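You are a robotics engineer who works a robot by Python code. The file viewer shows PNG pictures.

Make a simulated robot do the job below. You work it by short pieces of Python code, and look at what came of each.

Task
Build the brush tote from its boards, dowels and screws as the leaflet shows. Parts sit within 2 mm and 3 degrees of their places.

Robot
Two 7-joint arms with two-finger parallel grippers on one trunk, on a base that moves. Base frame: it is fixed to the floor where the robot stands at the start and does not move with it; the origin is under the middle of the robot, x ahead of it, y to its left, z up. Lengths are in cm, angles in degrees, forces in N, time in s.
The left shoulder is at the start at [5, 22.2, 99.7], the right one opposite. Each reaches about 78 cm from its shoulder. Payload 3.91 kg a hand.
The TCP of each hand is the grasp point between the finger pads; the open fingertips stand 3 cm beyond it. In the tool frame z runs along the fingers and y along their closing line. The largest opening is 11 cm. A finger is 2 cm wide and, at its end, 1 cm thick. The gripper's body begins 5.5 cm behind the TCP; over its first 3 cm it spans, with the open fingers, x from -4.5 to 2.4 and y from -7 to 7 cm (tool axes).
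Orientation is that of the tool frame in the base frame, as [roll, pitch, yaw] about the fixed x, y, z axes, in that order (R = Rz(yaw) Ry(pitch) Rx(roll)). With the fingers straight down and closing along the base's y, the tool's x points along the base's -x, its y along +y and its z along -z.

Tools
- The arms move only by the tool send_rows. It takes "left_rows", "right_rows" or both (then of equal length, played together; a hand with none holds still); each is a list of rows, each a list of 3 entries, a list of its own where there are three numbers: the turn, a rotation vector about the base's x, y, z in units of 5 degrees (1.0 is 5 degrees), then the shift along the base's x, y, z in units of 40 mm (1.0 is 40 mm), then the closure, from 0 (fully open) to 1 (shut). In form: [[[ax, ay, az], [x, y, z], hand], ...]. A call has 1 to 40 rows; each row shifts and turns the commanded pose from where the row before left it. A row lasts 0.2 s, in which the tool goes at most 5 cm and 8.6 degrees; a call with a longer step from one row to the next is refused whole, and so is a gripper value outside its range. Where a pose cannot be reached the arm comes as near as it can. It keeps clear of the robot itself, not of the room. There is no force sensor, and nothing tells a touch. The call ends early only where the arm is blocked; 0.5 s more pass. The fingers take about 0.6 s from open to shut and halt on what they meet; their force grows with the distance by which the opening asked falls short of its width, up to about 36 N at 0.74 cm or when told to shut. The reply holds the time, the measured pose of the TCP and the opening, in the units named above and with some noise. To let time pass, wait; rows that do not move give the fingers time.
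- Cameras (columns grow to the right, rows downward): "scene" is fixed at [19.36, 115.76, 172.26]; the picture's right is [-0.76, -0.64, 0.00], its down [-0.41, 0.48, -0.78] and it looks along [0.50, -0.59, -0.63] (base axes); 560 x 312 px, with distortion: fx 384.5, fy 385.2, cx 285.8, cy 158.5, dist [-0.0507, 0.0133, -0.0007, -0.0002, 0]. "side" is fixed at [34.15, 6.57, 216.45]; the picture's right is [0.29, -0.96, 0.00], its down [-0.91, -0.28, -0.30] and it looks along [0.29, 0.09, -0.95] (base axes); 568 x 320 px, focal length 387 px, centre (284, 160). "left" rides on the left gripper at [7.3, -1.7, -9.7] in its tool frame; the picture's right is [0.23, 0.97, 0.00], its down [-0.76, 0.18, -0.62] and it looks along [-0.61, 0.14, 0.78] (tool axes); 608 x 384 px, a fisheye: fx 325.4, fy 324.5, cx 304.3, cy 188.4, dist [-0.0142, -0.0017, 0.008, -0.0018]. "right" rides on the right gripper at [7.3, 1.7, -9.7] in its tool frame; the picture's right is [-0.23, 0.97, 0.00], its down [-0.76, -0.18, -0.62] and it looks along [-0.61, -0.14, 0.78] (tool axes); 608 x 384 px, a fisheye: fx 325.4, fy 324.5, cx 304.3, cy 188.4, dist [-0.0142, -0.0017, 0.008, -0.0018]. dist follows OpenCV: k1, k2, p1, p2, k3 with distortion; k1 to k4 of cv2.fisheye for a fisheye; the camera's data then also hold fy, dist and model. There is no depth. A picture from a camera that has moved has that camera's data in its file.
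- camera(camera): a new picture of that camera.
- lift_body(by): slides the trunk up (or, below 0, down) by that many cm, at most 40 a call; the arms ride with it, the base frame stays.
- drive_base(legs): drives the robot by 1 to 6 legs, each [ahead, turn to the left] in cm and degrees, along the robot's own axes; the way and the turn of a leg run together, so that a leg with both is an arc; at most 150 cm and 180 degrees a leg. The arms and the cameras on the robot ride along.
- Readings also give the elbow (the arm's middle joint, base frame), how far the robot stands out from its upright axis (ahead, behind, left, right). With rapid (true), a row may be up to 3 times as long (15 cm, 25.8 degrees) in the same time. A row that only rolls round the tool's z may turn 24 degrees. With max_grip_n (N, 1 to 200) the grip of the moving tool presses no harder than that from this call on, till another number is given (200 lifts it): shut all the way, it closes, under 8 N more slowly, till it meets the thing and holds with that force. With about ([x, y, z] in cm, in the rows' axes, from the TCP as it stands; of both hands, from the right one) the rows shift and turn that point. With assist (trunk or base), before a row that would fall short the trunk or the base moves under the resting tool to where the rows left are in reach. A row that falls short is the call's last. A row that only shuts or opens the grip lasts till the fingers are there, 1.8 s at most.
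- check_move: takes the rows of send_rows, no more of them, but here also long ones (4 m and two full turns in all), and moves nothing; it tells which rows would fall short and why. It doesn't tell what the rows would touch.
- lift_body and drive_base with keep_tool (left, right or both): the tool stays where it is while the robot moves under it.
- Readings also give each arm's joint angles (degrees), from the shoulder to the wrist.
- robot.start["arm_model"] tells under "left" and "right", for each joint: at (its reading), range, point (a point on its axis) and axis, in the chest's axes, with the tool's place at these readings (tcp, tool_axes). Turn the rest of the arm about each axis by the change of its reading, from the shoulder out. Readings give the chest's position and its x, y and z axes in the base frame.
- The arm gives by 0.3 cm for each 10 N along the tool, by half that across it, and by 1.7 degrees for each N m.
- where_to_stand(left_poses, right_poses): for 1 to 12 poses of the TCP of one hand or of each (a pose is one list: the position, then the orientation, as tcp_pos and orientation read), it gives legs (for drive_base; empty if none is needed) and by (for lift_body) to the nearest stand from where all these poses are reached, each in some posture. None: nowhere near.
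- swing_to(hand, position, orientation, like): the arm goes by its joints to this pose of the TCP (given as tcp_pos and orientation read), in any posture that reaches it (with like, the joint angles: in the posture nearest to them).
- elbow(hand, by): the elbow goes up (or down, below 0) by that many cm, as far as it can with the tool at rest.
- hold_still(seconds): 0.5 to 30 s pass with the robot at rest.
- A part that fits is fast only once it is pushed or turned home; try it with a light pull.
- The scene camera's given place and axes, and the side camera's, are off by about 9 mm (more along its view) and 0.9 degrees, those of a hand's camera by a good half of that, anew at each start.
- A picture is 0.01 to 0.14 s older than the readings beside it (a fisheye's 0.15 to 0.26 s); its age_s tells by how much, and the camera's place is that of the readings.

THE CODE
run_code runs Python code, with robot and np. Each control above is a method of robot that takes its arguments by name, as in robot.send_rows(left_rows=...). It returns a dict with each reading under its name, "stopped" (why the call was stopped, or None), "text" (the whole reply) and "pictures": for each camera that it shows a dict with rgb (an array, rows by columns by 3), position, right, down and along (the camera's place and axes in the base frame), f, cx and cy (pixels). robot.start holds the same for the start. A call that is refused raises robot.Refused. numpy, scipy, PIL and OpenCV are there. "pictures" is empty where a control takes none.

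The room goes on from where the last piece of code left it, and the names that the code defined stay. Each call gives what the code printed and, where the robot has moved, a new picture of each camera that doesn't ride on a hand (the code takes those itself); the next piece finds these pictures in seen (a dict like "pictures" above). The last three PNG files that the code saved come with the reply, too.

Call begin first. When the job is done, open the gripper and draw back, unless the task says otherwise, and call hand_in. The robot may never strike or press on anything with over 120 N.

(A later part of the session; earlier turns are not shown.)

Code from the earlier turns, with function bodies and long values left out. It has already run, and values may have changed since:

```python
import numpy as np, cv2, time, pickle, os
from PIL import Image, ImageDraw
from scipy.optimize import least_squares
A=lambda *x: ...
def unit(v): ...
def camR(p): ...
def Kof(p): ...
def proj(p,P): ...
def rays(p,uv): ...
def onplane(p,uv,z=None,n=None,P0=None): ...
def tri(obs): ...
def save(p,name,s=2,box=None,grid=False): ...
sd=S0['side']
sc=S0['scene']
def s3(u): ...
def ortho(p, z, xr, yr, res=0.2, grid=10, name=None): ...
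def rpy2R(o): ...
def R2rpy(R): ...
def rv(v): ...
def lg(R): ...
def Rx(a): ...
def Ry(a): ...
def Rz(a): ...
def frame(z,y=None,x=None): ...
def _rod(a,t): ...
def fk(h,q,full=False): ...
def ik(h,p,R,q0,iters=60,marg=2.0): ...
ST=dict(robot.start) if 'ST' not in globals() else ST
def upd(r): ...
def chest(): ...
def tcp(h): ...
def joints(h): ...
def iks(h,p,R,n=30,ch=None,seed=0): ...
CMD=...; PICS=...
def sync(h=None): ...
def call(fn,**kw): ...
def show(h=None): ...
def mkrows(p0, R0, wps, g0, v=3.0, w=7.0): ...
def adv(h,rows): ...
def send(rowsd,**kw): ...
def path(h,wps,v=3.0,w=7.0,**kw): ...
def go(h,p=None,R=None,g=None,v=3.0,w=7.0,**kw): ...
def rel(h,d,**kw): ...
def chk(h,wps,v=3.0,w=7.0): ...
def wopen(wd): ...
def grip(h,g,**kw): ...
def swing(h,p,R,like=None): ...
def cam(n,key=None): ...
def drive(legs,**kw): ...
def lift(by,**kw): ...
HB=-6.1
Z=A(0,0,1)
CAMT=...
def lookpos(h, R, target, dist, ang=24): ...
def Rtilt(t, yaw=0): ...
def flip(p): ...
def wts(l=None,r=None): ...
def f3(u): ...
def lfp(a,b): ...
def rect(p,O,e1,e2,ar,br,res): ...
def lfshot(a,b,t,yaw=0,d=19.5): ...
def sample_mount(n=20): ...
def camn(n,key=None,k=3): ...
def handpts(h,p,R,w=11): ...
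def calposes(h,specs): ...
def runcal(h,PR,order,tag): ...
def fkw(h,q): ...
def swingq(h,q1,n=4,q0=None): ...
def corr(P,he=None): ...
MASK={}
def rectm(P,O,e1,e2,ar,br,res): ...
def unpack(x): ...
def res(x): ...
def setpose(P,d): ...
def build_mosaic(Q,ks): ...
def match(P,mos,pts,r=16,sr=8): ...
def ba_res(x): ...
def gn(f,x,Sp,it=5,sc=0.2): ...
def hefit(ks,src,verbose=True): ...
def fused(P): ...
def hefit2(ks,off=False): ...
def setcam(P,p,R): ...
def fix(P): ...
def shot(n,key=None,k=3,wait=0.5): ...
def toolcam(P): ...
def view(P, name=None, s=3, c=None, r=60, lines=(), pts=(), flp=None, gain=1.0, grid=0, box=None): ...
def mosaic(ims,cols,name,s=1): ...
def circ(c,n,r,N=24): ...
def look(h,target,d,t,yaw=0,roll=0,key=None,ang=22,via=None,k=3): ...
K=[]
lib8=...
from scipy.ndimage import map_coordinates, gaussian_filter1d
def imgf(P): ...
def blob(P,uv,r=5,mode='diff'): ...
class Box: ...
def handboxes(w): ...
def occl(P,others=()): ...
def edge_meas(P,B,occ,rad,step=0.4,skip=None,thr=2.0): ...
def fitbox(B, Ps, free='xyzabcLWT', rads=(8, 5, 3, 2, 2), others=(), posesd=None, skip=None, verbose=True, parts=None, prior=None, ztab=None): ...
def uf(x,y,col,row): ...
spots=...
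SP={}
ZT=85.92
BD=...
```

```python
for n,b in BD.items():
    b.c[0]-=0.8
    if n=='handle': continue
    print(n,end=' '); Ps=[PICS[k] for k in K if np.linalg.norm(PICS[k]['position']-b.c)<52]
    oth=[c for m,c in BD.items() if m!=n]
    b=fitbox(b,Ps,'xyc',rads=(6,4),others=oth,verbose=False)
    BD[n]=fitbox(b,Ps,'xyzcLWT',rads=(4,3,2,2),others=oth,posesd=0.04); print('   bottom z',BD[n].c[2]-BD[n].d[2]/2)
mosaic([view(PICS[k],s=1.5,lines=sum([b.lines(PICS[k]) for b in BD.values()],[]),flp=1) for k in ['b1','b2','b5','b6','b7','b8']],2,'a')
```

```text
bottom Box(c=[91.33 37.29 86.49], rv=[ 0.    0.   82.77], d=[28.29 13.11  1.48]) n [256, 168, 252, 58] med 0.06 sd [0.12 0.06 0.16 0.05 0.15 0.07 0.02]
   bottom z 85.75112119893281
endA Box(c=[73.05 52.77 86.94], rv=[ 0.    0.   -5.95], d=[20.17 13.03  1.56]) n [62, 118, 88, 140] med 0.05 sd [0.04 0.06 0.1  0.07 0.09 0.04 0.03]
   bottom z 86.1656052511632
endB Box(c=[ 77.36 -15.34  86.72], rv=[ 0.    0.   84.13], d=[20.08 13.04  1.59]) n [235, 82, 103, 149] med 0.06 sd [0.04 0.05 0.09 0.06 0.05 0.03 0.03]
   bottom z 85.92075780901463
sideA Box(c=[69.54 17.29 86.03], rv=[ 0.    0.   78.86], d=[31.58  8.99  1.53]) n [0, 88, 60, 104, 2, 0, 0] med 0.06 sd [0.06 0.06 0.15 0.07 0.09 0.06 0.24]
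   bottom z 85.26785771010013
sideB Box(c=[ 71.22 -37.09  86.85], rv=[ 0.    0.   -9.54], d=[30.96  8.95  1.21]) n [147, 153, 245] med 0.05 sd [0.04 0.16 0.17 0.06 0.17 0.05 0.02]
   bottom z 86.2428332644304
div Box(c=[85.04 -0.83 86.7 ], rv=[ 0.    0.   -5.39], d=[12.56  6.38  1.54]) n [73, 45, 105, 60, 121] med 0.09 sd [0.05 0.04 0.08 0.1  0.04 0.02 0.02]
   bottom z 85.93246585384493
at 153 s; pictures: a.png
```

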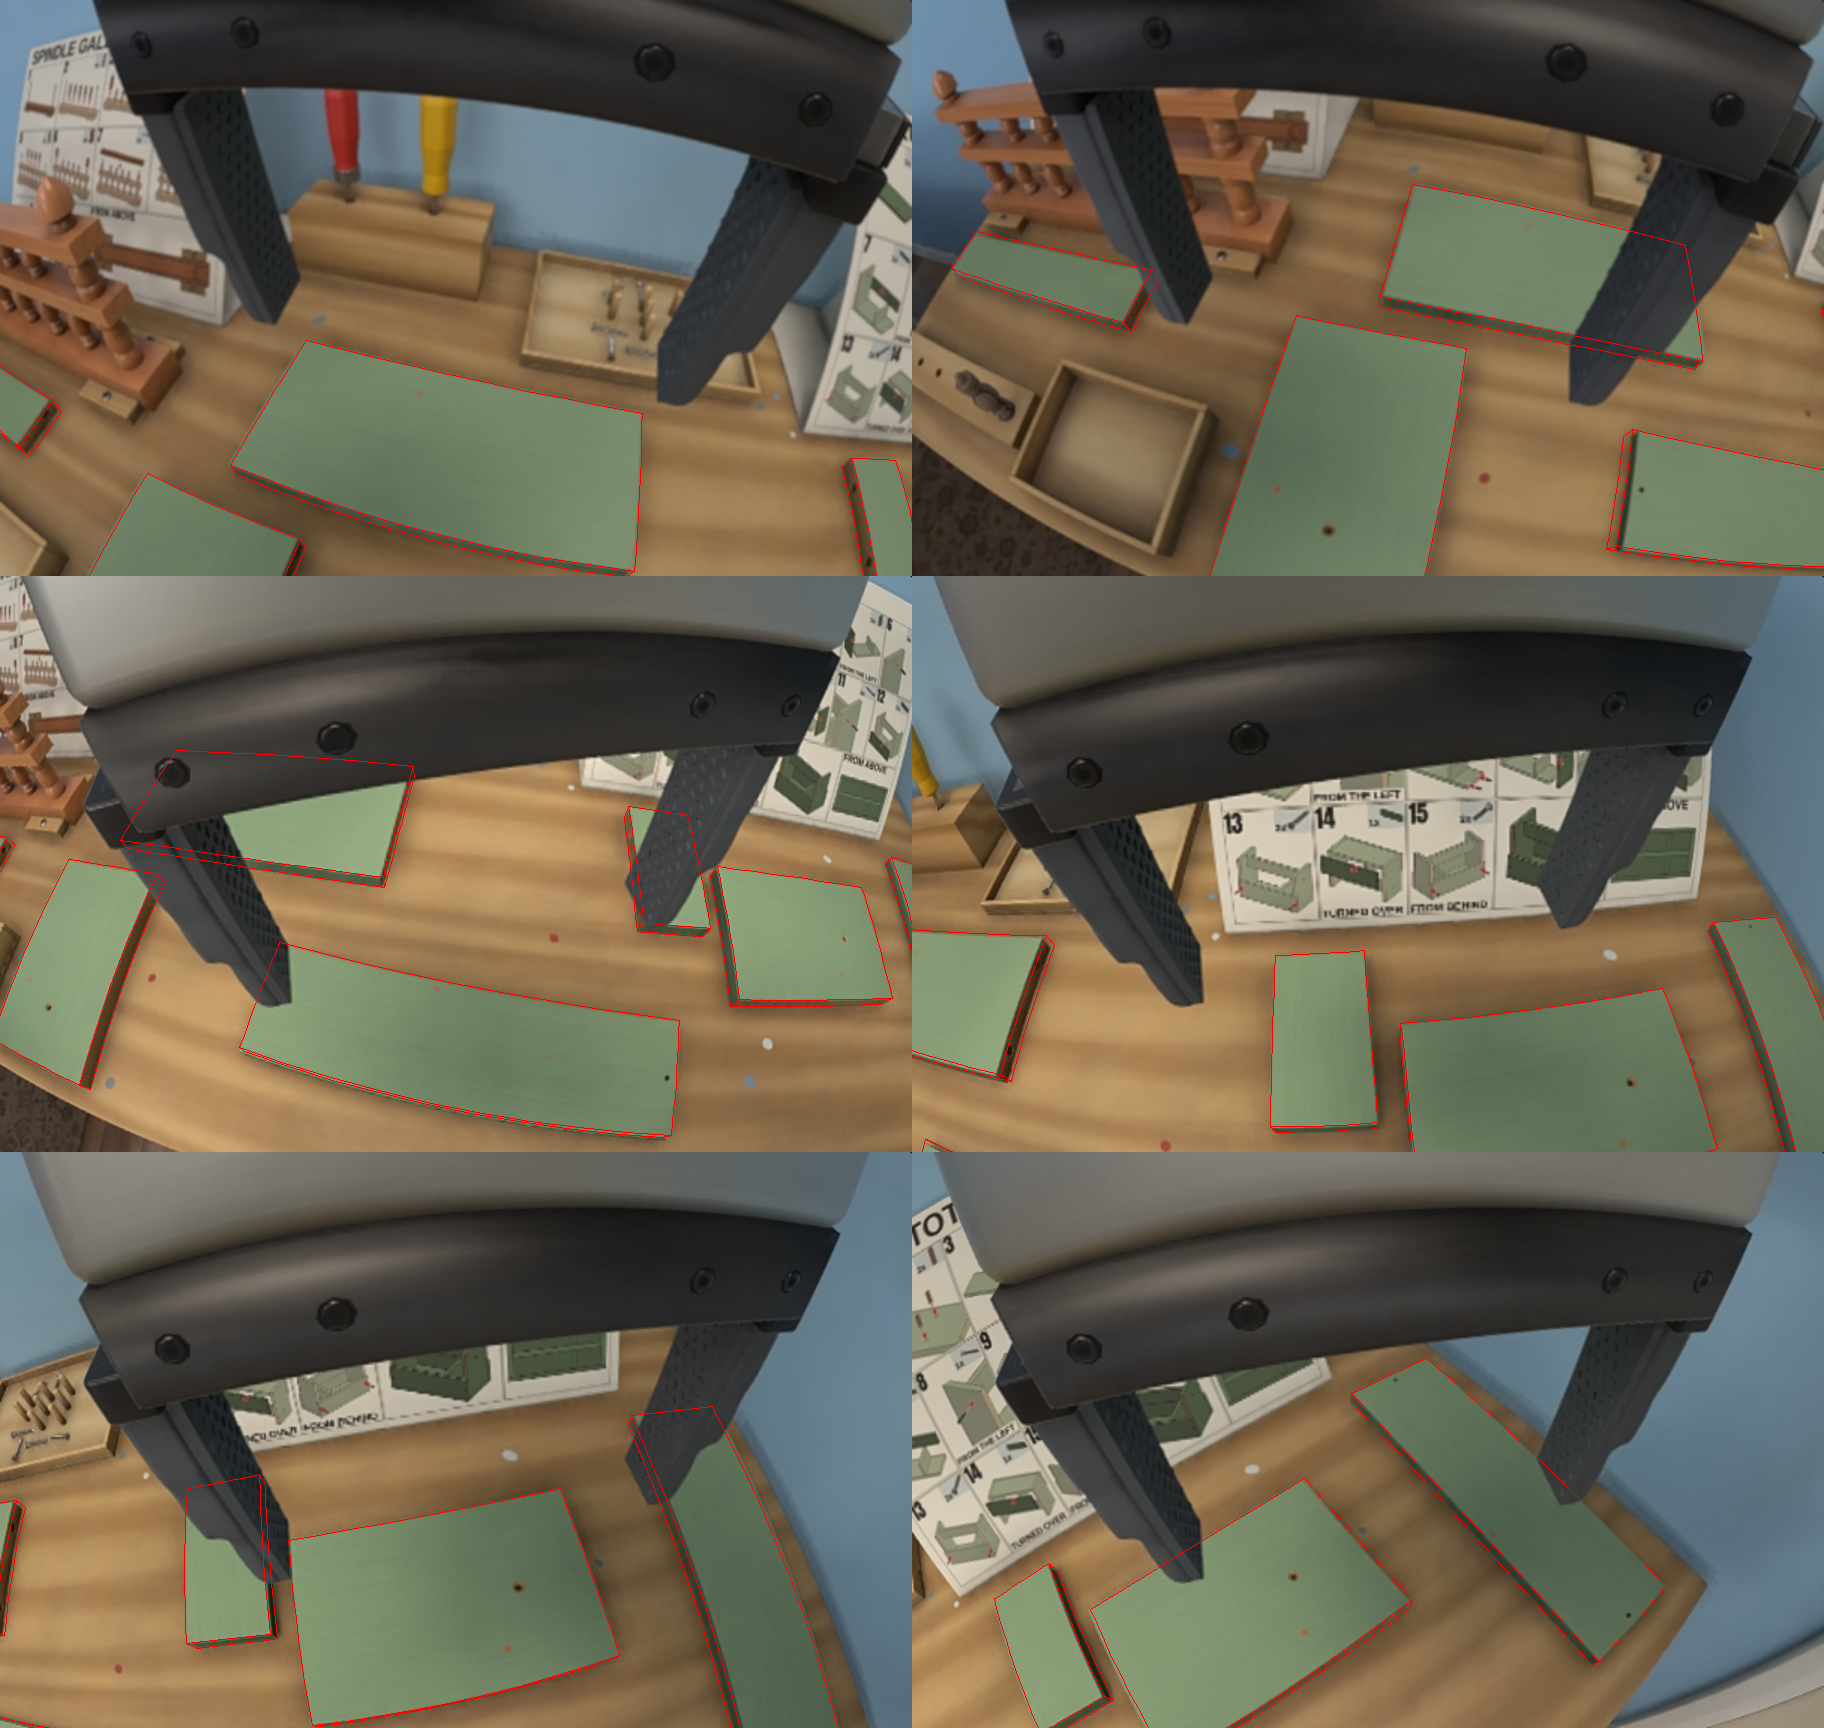

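```python
go('left',(72,30,106),Rtilt(20,0))
Rr=frame(Rz(HB+75)@A(1,0,-0.05),x=-Z)
def lookR(h,R,target,d,key=None,ang=22):
    p=lookpos(h,R,target,d,ang); tx=chk(h,[(p,R,None)])
    if 'every row' not in tx: print('skip',key,p,tx[:260]); return None
    go(h,p,R); P=shot(h,key); print(key,p.round(1),'minz',handpts(h,p,R)[:,2].min().round(1),joints(h).round(0),A(ST[h+'_elbow']).round(0)); return P
P=look('right',(68,30,114),36,65,65,key='hand1')
PL_=shot('left'); 
def toolaxes(p,R): return [([p,p+R[:,i]*5],i) for i in range(3)]
if P:
    L=sum([b.tf(*PL_['tool']).lines() for b in handboxes(11)],[])
    view(P,'a',3.5,lines=[(l,1) for l in L],pts=[PL_['position']],flp=1,gain=1.3,box=(100,0,520,260))
```

```text
hand1 [ 53.9  10.6 118.4] minz 112.3 [ 139.   52.  -97.  142.  -88.   30. -133.] [ 39. -33. 127.]
at 159 s; pictures: scene, side, a.png
```

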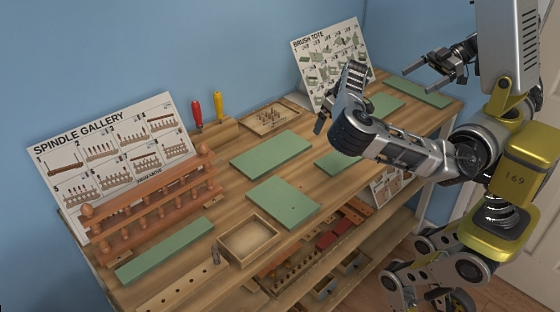

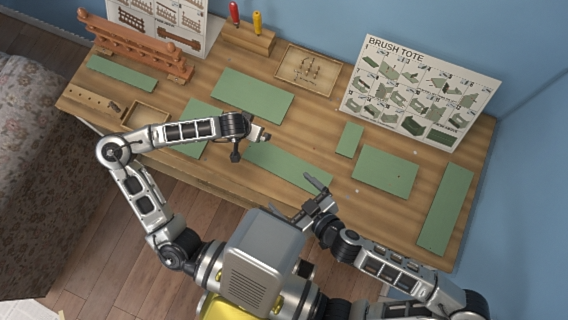

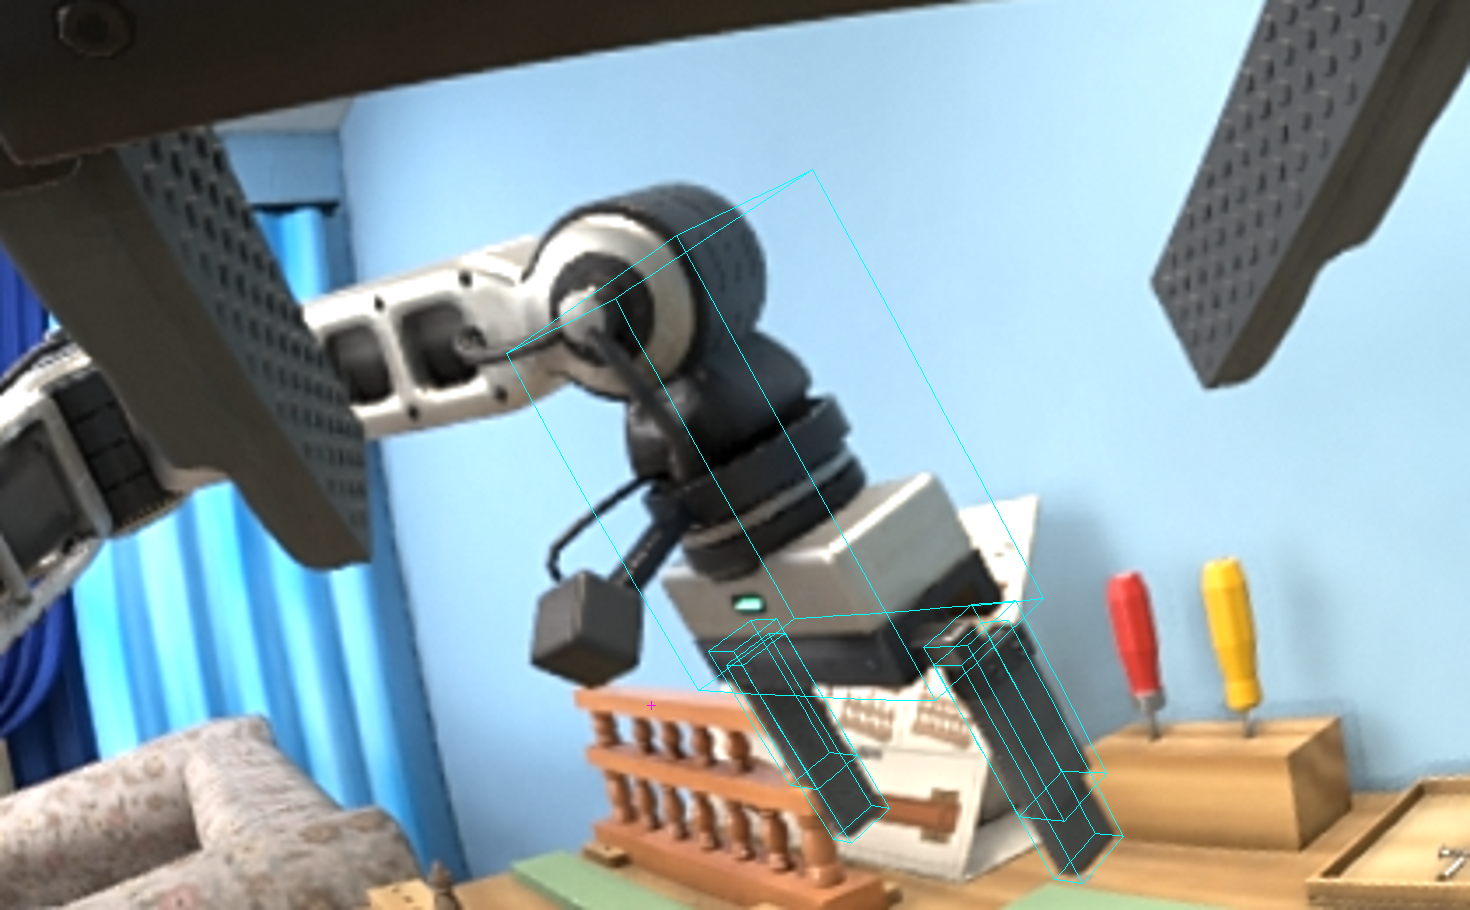

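```python
go('right',(62,-12,115),Rtilt(15,10))
DIM={'bottom':(28,13,1.5),'endA':(20,13,1.5),'endB':(20,13,1.5),'sideA':(31,9,1.2),'sideB':(31,9,1.2),'div':(12.6,6.4,1.5),'handle':(28,5.5,1.5)}
for n,b in BD.items():
    b.d=A(DIM[n]); b.c[2]=ZT+b.d[2]/2
    Ps=[PICS[k] for k in K if np.linalg.norm(PICS[k]['position']-b.c)<(52 if n!='handle' else 70)]
    print(n,end=' '); BD[n]=fitbox(b,Ps,'xyc',rads=(5,3,2),others=[c for m,c in BD.items() if m!=n],posesd=0.04)
def orthoM(Ps,z,xr,yr,res,name,grid=5):
    xs=np.arange(xr[1],xr[0],-res); ys=np.arange(yr[1],yr[0],-res); X,Y=np.meshgrid(xs,ys,indexing='ij'); W=np.stack([X.ravel(),Y.ravel(),np.full(X.size,z)],1)
    best=np.full(X.shape,1e9); out=np.zeros(X.shape+(3,),np.uint8)
    for P in Ps:
        uv=proj(P,W).astype(np.float32).reshape(X.shape+(2,)); im=cv2.remap(P['rgb'],uv[...,0],uv[...,1],cv2.INTER_CUBIC)
        mk=cv2.remap(MASK[P['name']].astype(np.uint8),uv[...,0],uv[...,1],cv2.INTER_NEAREST)>0
        d=np.linalg.norm(W-P['position'],axis=1).reshape(X.shape); s=mk&(d<best); out[s]=im[s]; best[s]=d[s]
    im=Image.fromarray(out); d=ImageDraw.Draw(im,'RGBA')
    for x in np.arange(np.ceil(xr[0]/grid)*grid,xr[1],grid):
        r=(xr[1]-x)/res; d.line([0,r,im.width,r],fill=(255,255,255,50)); d.text((2,r-10),'%g'%x,fill=(255,255,0))
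    for y in np.arange(np.ceil(yr[0]/grid)*grid,yr[1],grid):
        c=(yr[1]-y)/res; d.line([c,0,c,im.height],fill=(255,255,255,50)); d.text((c+2,2),'%g'%y,fill=(255,255,0))
    im.save(name+'.png')
orthoM([PICS[k] for k in K],ZT,(45,125),(-55,105),0.09,'a')
```

```text
bottom Box(c=[91.16 37.19 86.67], rv=[ 0.    0.   82.81], d=[28.  13.   1.5]) n [255, 167, 252, 58] med 0.08 sd [0.04 0.05 0.06]
endA Box(c=[73.09 52.74 86.67], rv=[ 0.    0.   -5.97], d=[20.  13.   1.5]) n [63, 118, 89, 140] med 0.06 sd [0.04 0.04 0.07]
endB Box(c=[ 77.34 -15.15  86.67], rv=[ 0.    0.   84.09], d=[20.  13.   1.5]) n [233, 81, 102, 145] med 0.08 sd [0.04 0.04 0.06]
sideA Box(c=[69.41 17.27 86.52], rv=[ 0.    0.   78.86], d=[31.   9.   1.2]) n [0, 96, 58, 104, 0, 0, 0] med 0.07 sd [0.05 0.07 0.07]
sideB Box(c=[ 71.26 -37.32  86.52], rv=[ 0.    0.   -9.53], d=[31.   9.   1.2]) n [147, 151, 255] med 0.06 sd [0.06 0.08 0.07]
div Box(c=[85.07 -0.86 86.67], rv=[ 0.    0.   -5.39], d=[12.6  6.4  1.5]) n [74, 45, 108, 62, 124] med 0.1 sd [0.04 0.05 0.1 ]
handle Box(c=[85.37 86.52 86.67], rv=[ 0.    0.   84.33], d=[28.   5.5  1.5]) n [48, 214, 0] med 0.09 sd [0.06 0.08 0.1 ]
at 162 s; pictures: scene, side, a.png
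```

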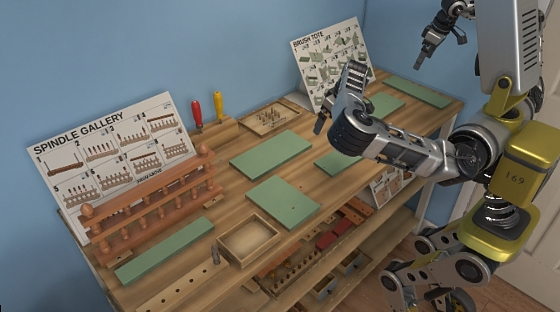

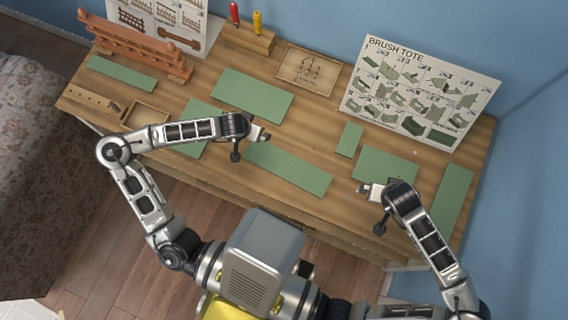

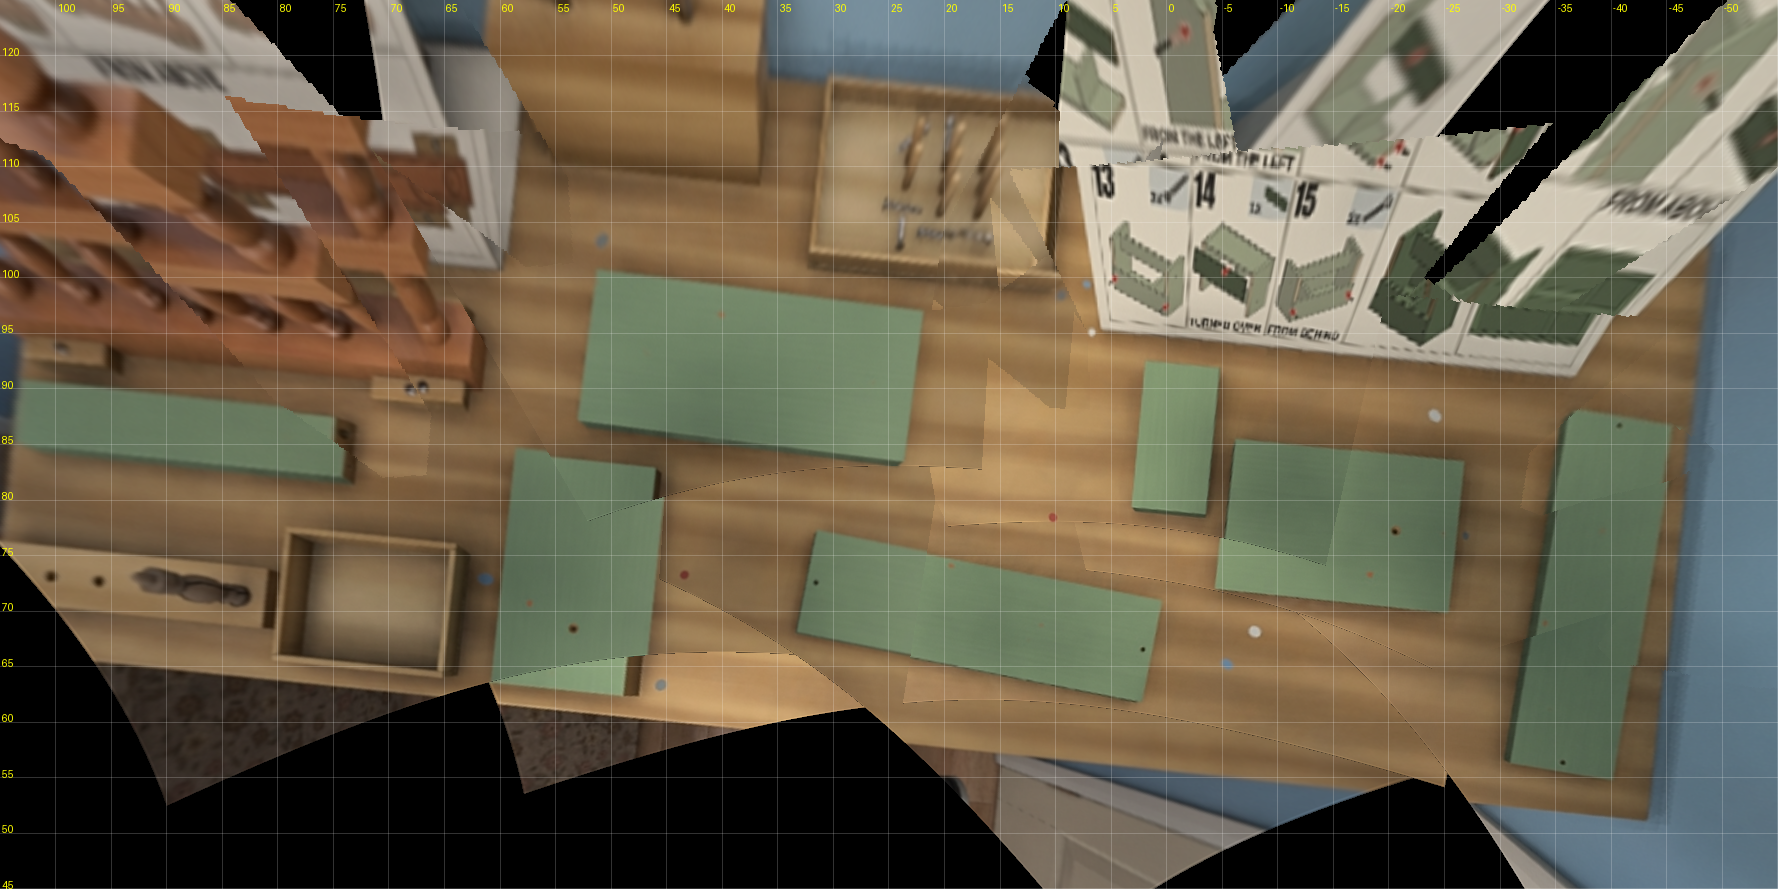

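```python
HB=-5.85; RB=Rz(HB); U=RB[:,0]; V=RB[:,1]; OB_=A(55.45,0,ZT)
def W(*p): return OB_+np.array(p[0] if len(p)==1 else p,float)@RB.T
def Bc(p): return (np.array(p,float)-OB_)@RB
for n,b in BD.items(): print(n,Bc(b.c),lg(RB.T@b.R))
FIXC={}
for nm,P0 in(('side',sd),('scene',sc)):
    P=dict(P0); P['name']=nm
    for rad in(9,6,4,2,2):
        Ms={n:edge_meas(P,b,[],rad) for n,b in BD.items()}
        def f(x):
            q=setpose(P,x); return np.concatenate([((proj(q,BD[n].pt(m[:,:3]*BD[n].d/2))-m[:,3:5])*m[:,5:7]).sum(1) for n,m in Ms.items() if len(m)]+[x*0.3])
        s=least_squares(f,np.zeros(6),loss='soft_l1',f_scale=0.5); P=setpose(P,s.x)
    print(nm,P['position']-P0['position'],lg(camR(P)@camR(P0).T),np.median(np.abs(s.fun))); FIXC[nm]={k:P[k] for k in('position','right','down','along')}
    view(P,nm,3,lines=sum([b.lines(P) for b in BD.values()],[]))
def fx(n):
    P=camn(n,None,3); P.update(FIXC[n]); return P
def u4(x,y): return A(110+399-((x+.5)/4-.5),279-((y+.5)/4-.5))
t1,t2,t3=PICS['tray1'],PICS['tray2'],PICS['tray3']
TR={}
for nm,a,b,c in [('trayBL',(388,537),(592,215),(577,428)),('trayBR',(1250,685),(1160,950),(1298,783)),('trayFL',(25,783),(78,225),(157,625)),
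  ('d_L1',(612,632),(700,490),(660,598)),('d_L2',(637,598),(748,470),(712,562)),('d_M1',(770,710),(772,685),(738,714)),('d_M2',(786,665),(817,645),(788,668)),('d_M3',(797,628),(857,612),(833,628)),('d_R1',(961,742),(898,848),(885,790)),('d_R2',(960,696),(935,797),(924,741)),('d_R3',(958,655),(965,752),(966,693)),('foot R1',(932,880),(772,928),(848,888))]:
    p,e=tri([(t1,u4(*a)),(t2,u4(*b)),(t3,u4(*c))]); print(nm,Bc(p),e); TR[nm]=p
```

```text
bottom [31.738 40.641  0.75 ] [ 0.     0.    88.662]
endA [12.177 54.26   0.75 ] [ 0.     0.    -0.121]
endB [ 23.318 -12.844   0.75 ] [ 0.     0.    89.944]
sideA [12.126 18.606  0.6  ] [ 0.     0.    84.712]
sideB [ 19.528 -35.518   0.6  ] [ 0.     0.    -3.683]
div [29.552  2.165  0.75 ] [0.    0.    0.456]
handle [20.945 89.122  0.75 ] [ 0.    0.   90.18]
side [-0.072 -0.24  -1.655] [0.182 0.735 0.322] 0.1453553955705868
scene [-2.269 -1.339 -0.905] [ 0.667 -0.71   0.092] 0.2817492666431032
trayBL [56.967 36.899  1.631] [1.0, 1.38, 0.37]
trayBR [57.181 14.686  1.555] [0.54, 0.91, 0.79]
trayFL [41.941 37.04   1.653] [0.38, 0.78, 0.33]
d_L1 [49.367 29.175  3.569] [0.98, 1.29, 0.37]
d_L2 [51.577 29.189  3.484] [0.95, 0.92, 0.25]
d_M1 [47.254 25.907  3.608] [0.93, 1.3, 0.38]
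d_M2 [49.308 25.904  3.599] [1.16, 1.14, 0.32]
d_M3 [51.393 25.899  3.56 ] [0.97, 1.03, 0.28]
d_R1 [47.383 22.667  3.544] [1.06, 0.73, 0.4]
d_R2 [49.22  22.671  3.62 ] [1.06, 0.98, 0.33]
d_R3 [51.525 22.639  3.505] [0.68, 0.5, 0.27]
foot R1 [47.329 22.613  0.747] [0.67, 0.11, 0.52]
at 162 s; pictures: side.png, scene.png
```

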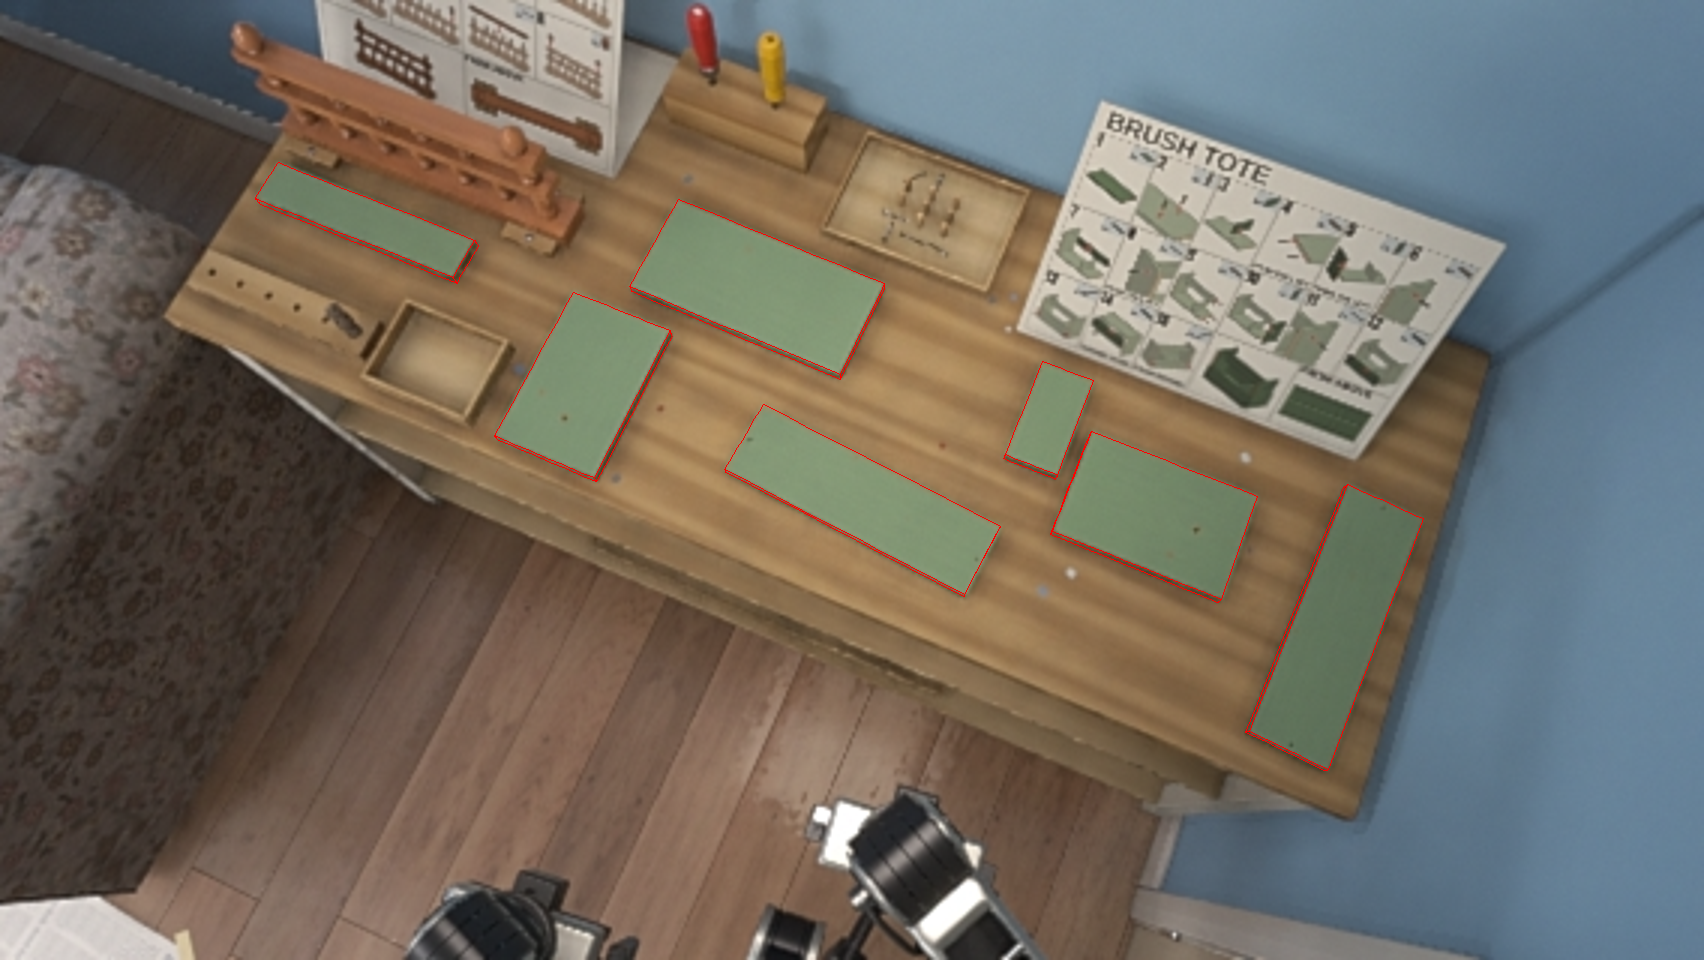

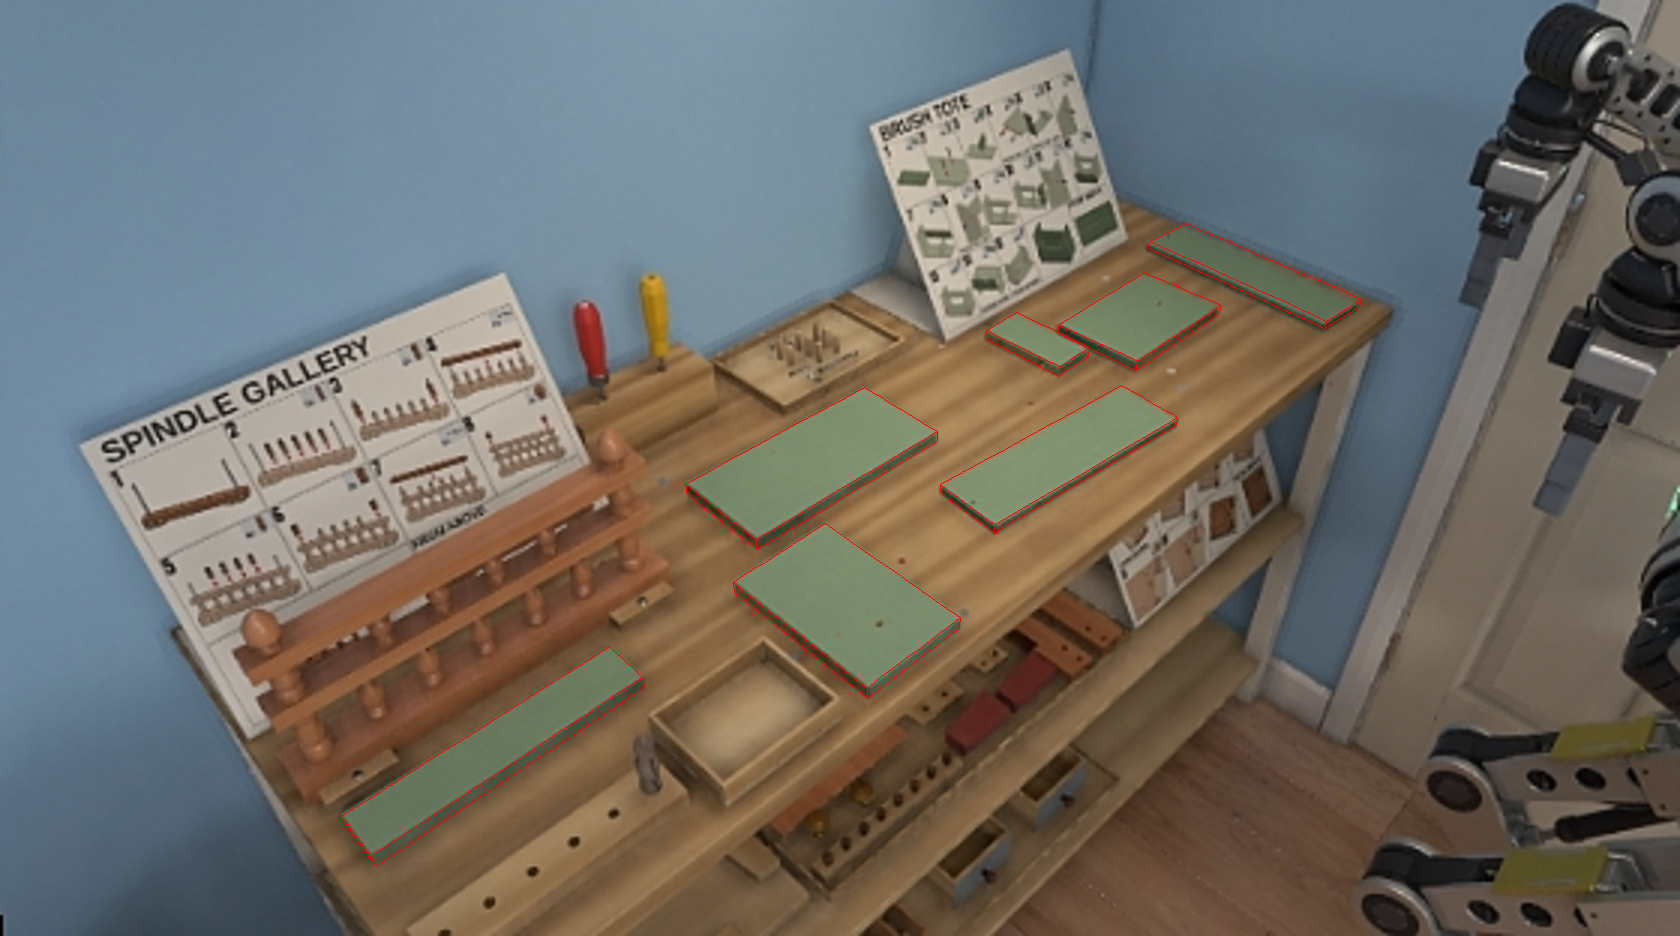

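```python
lib9=r'''
def BB(u,v,w): return Box(W((u[0]+u[1])/2,(v[0]+v[1])/2,(w[0]+w[1])/2),RB,(u[1]-u[0],v[1]-v[0],w[1]-w[0]))
ENV={'table':BB((0,59),(-43.3,107),(-4,0)),'under':BB((3,59),(-43.3,107),(-86,-4)),'wall':BB((58.7,70),(-60,150),(-86,150)),'wallR':BB((-120,70),(-60,-43.5),(-86,150)),
 'tray':BB((41.7,57.3),(14.5,37.1),(0,1.7)),'dowels':BB((46.8,52),(22.2,29.6),(0,3.7)),'stand':BB((48.7,57),(41.7,62.2),(0,7.5)),'drivers':BB((50.5,55.5),(45,59),(7,21)),
 'leaf':Box(W(47.2,-11.3,13.2),RB@Ry(29),(1.0,43.2,31)),'gallery':BB((30.5,38),(64.5,107),(0,20)),'galfeet':BB((26.5,41),(66,107),(0,1.5)),'leaf2':Box(W(47.2,85.5,13.2),RB@Ry(29),(1.0,43.2,31)),
 'tray2':BB((1.5,14.2),(65,81.5),(0,3.2)),'rack':BB((5.5,12),(81.5,107),(0,2.5)),'spindle':BB((6.8,10.8),(83,87.5),(0,10))}
def _surf(b,st=0.8):
    g=[np.linspace(-1,1,max(2,int(np.ceil(d/st))+1)) for d in b.d]; G=np.stack(np.meshgrid(*g,indexing='ij'),-1).reshape(-1,3); G=G[np.abs(G).max(1)>0.999]
    return b.pt(G*b.d/2)
def handmodel(h,w):
    s=-1 if h=='left' else 1; I=np.eye(3)
    fing=np.concatenate([_surf(Box((0,sg*(w/2+.45),1.45),I,(2,0.9,2.9)),0.5) for sg in(-1,1)]+[_surf(Box((0,sg*(w/2+.75),-2.75),I,(2,1.5,5.5))) for sg in(-1,1)])
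    body=np.concatenate([_surf(Box((-1.05,0,-7),I,(6.9,max(11.5,w+3.2),3)),1.2),_surf(Box((-0.8,0,-10),I,(7.4,12,3)),1.2)]+[circ((0,0,z),(0,0,1),4.2,14) for z in(-12,-14,-16.5,-19,-21.5)]+[circ((0,0,-23),(0,0,1),2,6)])
    camb=np.concatenate([_surf(Box((9.0,s*2.1,-12),camR(CAMT[h]),(3.6,3.6,3.6)),1.2),[[7.3,s*1.7,-9.7],[6,s*1.2,-13],[8,s*1.8,-15.5]]])
    return {'fing':fing,'body':body,'cam':camb}
def clear(h,p,R,w=None,ign=(),held=(),boards=True,other=True,q=None):
    w=ST[h+'_grip_width'] if w is None else w
    parts={k:p+v@R.T for k,v in handmodel(h,w).items()}
    for n,b in held: parts['held:'+n]=_surf(b.tf(p,R),1.5)
    obs={k:v for k,v in ENV.items() if k not in ign}
    if boards: obs.update({k:v for k,v in BD.items() if k not in ign and k not in [n for n,b in held]})
    if other:
        o='left' if h=='right' else 'right'; po,Ro=CMD[o]; wo=ST[o+'_grip_width']; so=-1 if o=='left' else 1
        for i,b in enumerate(handboxes(wo)[:4]+[Box((-1,0,-8.5),np.eye(3),(7.2,13,6)),Box((0,0,-17),np.eye(3),(8,8,11)),Box((8.5,so*2,-12),np.eye(3),(5.5,4.5,5.5))]): obs['other%d'%i]=b.tf(po,Ro)
    out={}
    for k,X in parts.items():
        for n,b in obs.items():
            if (k,n) in ign: continue
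            if b.dist(X.mean(0)[None])[0]>35: continue
            out[(k,n)]=b.dist(X).min()
    if q is not None:
        pts=fkw(h,q)[2]
        for k,(a,b_,r) in {'fore':(pts[3],pts[5],4.6),'upper':(pts[2],pts[3],5.5)}.items():
            X=np.linspace(a,b_,10)
            for n,b in obs.items(): out[(k,n)]=b.dist(X).min()-r
    return out
def fkw(h,q):
    c,C=chest(); p,R,pts,ax=fk(h,q,True); return C@p+c,C@R,pts@C.T+c
def interp(p0,R0,p1,R1,st=2.5,sa=10):
    r=lg(R1@R0.T); n=int(max(1,np.ceil(np.linalg.norm(p1-p0)/st),np.ceil(np.linalg.norm(r)/sa)))
    return [(p0+(p1-p0)*t,rv(r*t)@R0) for t in np.linspace(0,1,n+1)[1:]]
HELD={'left':[],'right':[]}
def scan(h,wps,lim=2.0,ign=(),w=None,start=None,verbose=True):
    p0,R0=CMD[h] if start is None else start; best={}; q=joints(h); c,C=chest()
    for i,wp in enumerate(wps):
        p1=p0 if wp[0] is None else A(wp[0]); R1=R0 if wp[1] is None else wp[1]
        if len(wp)>2 and wp[2] is not None and not HELD[h]: w=11*(1-wp[2])
        for p,R in interp(p0,R0,p1,R1):
            q,ep,er=ik(h,C.T@(p-c),C.T@R,q,iters=15)
            for k,d in clear(h,p,R,w,ign,HELD[h],q=q if ep<1 else None).items():
                if d<best.get(k,(1e9,))[0]: best[k]=(d,i)
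        p0,R0=p1,R1
    bad={k:v for k,v in best.items() if v[0]<lim}
    if verbose and bad: print('  near:',', '.join('%s/%s %.1f@%d'%(*k,*v) for k,v in sorted(bad.items(),key=lambda t:t[1])))
    return min([v[0] for v in best.values()]+[99])
class Halt(Exception): pass
def mv(h,wps,v=3.0,w=7.0,ign=(),need=0.3,**kw):
    wps=[tuple(wp)+(None,)*(3-len(wp)) for wp in wps]
    t=chk(h,wps)
    if 'every row' not in t: raise Halt(t)
    d=scan(h,wps,ign=ign)
    if d<need: raise Halt('clearance %.1f'%d)
    return path(h,wps,v,w,**kw)
def Rtilt(t,yaw=0): return Rz(HB+yaw)@Ry(-t)@rpy2R([180,0,180])
def look(h,target,d,t,yaw=0,roll=0,key=None,ang=22,k=3,pre=(),**kw):
    R=Rtilt(t,yaw); vd=R@unit([-np.sin(np.radians(ang)),0,np.cos(np.radians(ang))]); R=rv(vd*roll)@R
    p=lookpos(h,R,target,d,ang); mv(h,list(pre)+[(p,R)],**kw); return shot(h,key,k)
def st(h=None):
    for k in ([h] if h else ['left','right']):
        p,R=tcp(k); print(k,'B',Bc(p).round(2),'w',ST[k+'_grip_width'],'q',joints(k).round(0),'el',Bc(ST[k+'_elbow']).round(0),'err',((p-CMD[k][0])@RB).round(2),(lg(R@CMD[k][1].T)@RB).round(1))
'''
open('lib9.py','w').write(lib9); exec(lib9); np.set_printoptions(precision=2)
ims=[]
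hp=BD['sideA'].pt((-14.75,0,.6)); P=look('right',hp,19,-10,0,key='h1'); ims.append(view(P,None,6,hp,50,flp=1)); st('right')
hp=BD['endB'].pt((-5.5,0,.75)); P=look('right',hp,19,-10,0,key='h2',pre=[(CMD['right'][0]+A(0,0,4),None)]); ims.append(view(P,None,6,hp,50,flp=1)); st('right')
mosaic(ims,2,'a')
ims=[]
for n,k in(('div','b1'),('handle','b1'),('handle','b2'),('bottom','b6')):
    b=BD[n]; ims.append(view(PICS[k],None,7,b.pt((-14,0,0)) if n!='div' else b.c,45,flp=1,gain=1.8))
mosaic(ims,2,'b')
```

```text
right B [12.28  4.09  8.93] w 11.01 q [ 113.   18. -118.   88.  -58.   76. -122.] el [  0. -19.  36.] err [-0.07 -0.13  0.07] [ 0.1 -0.2 -0.2]
right B [ 24.79 -18.18   9.18] w 11.01 q [ 105.   28. -120.   50.  -62.   90. -164.] el [ -0. -24.  32.] err [-0.1  -0.14  0.02] [-0.1 -0.4 -0. ]
at 168 s; pictures: scene, side, a.png, b.png
```

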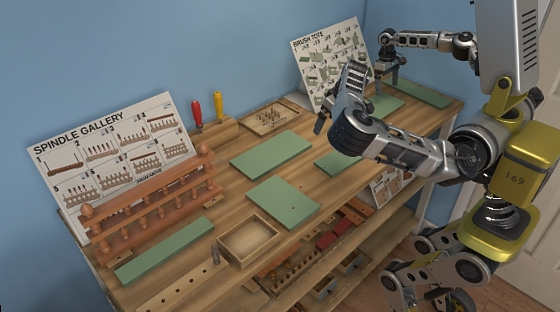

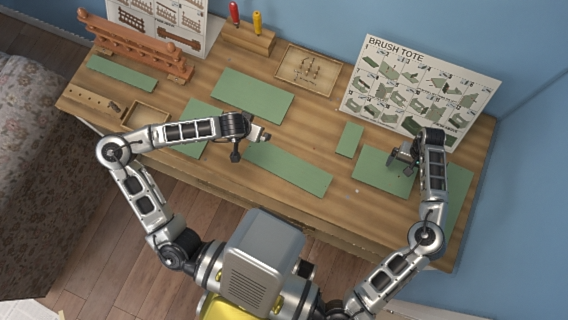

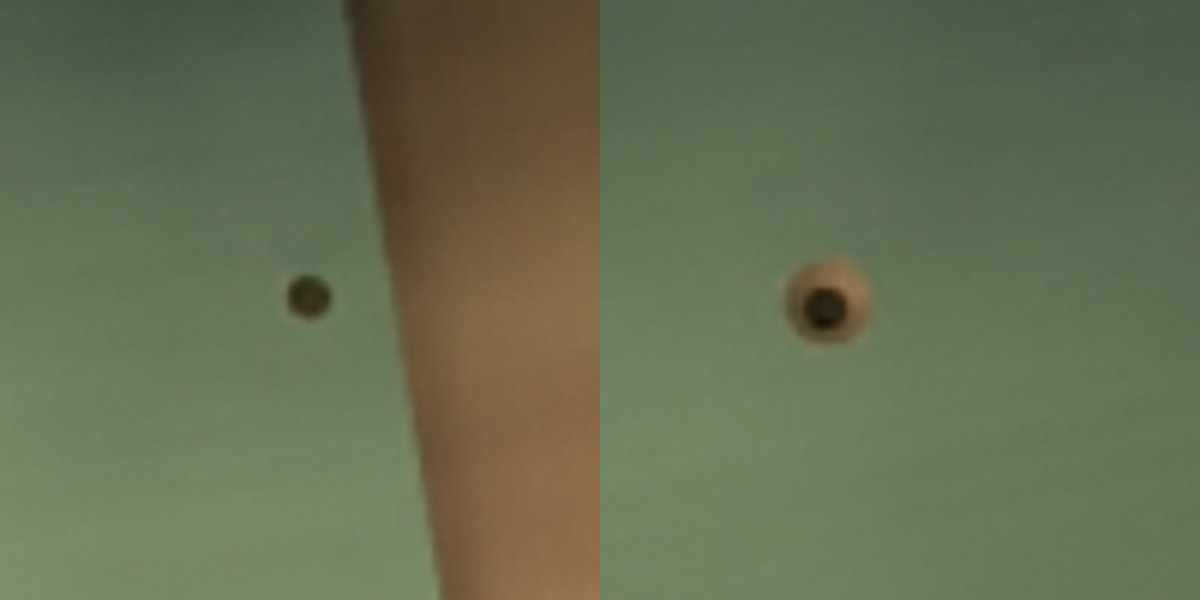

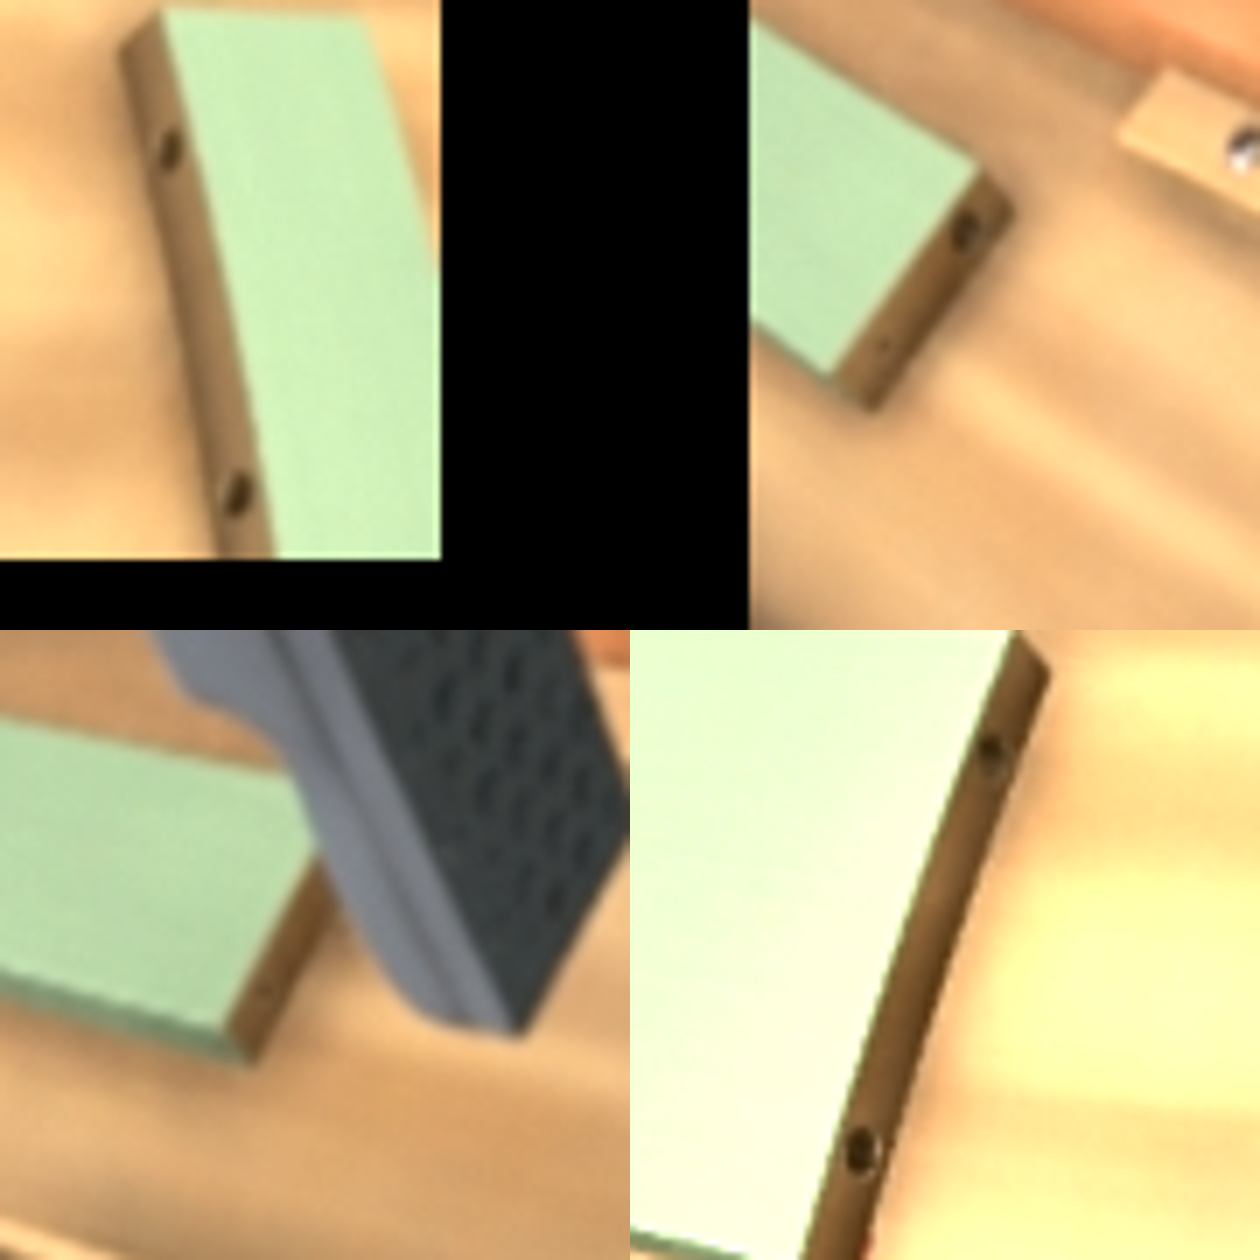

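```python
def yawB(b): # yaw of a board's long axis in the bench frame
    x=b.R[:,0]@RB; return np.degrees(np.arctan2(x[1],x[0]))
b=BD['sideA']; Rg=Rtilt(0,yawB(b)-180); pg=A(b.c[0],b.c[1],ZT+3.15)
mv('right',[(CMD['right'][0]+A(0,0,6),None),(pg+A(0,0,12),Rg)]); 
P=shot('right','g1'); fitbox(b,[P],'xyc',rads=(4,2))
mv('right',[(pg+A(0,0,3),Rg),(pg,Rg,None,0.8)],need=0.1); st('right')
P=shot('right','g2'); view(P,'a',2.5,lines=b.lines(P),flp=1)
```

```text
near: cam/other4 -2.0@1, cam/other2 0.4@1, cam/other0 0.4@1, body/other2 1.7@1
Traceback (most recent call last):
  File "code41", line 5, in <module>
    mv('right',[(CMD['right'][0]+A(0,0,6),None),(pg+A(0,0,12),Rg)]);
    ~~^^^^^^^^^^^^^^^^^^^^^^^^^^^^^^^^^^^^^^^^^^^^^^^^^^^^^^^^^^^^^
Halt: clearance -2.0
at 168 s; pictures: scene, side
```

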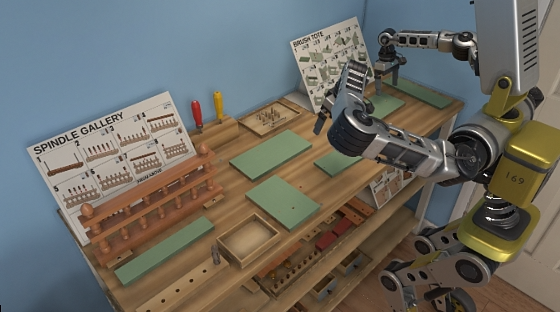

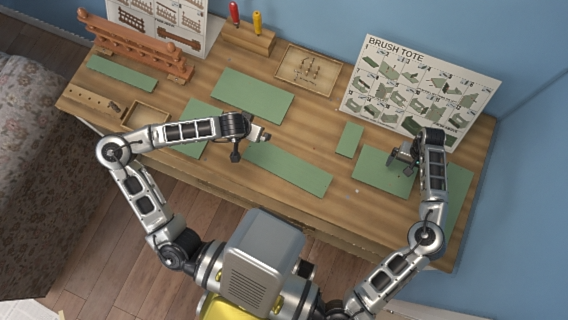

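```python
mv('left',[(W(12,55,22),Rtilt(15,0))])
mv('right',[(CMD['right'][0]+A(0,0,6),None),(pg+A(0,0,12),Rg)]); 
P=shot('right','g1'); fitbox(b,[P],'xyc',rads=(4,2))
mv('right',[(pg+A(0,0,3),Rg),(pg,Rg,None,0.8)],need=0.1); st('right')
P=shot('right','g2'); view(P,'a',2.5,lines=b.lines(P),flp=1)
```

```text
Box(c=[69.31 17.04 86.52], rv=[ 0.    0.   78.81], d=[31.   9.   1.2]) n [123] med 0.17 sd [0.01 0.02 0.06]
  near: fing/table 0.2@1, fing/sideA 1.0@1
right B [12.14 18.56  4.32] w 11.0 q [ 109.   -9. -122.   73.  -57.   65.  -16.] el [ 2. -5. 34.] err [ 0.02 -0.04  1.17] [ 0.   1.3 -0.2]
at 176 s; pictures: scene, side, a.png
```

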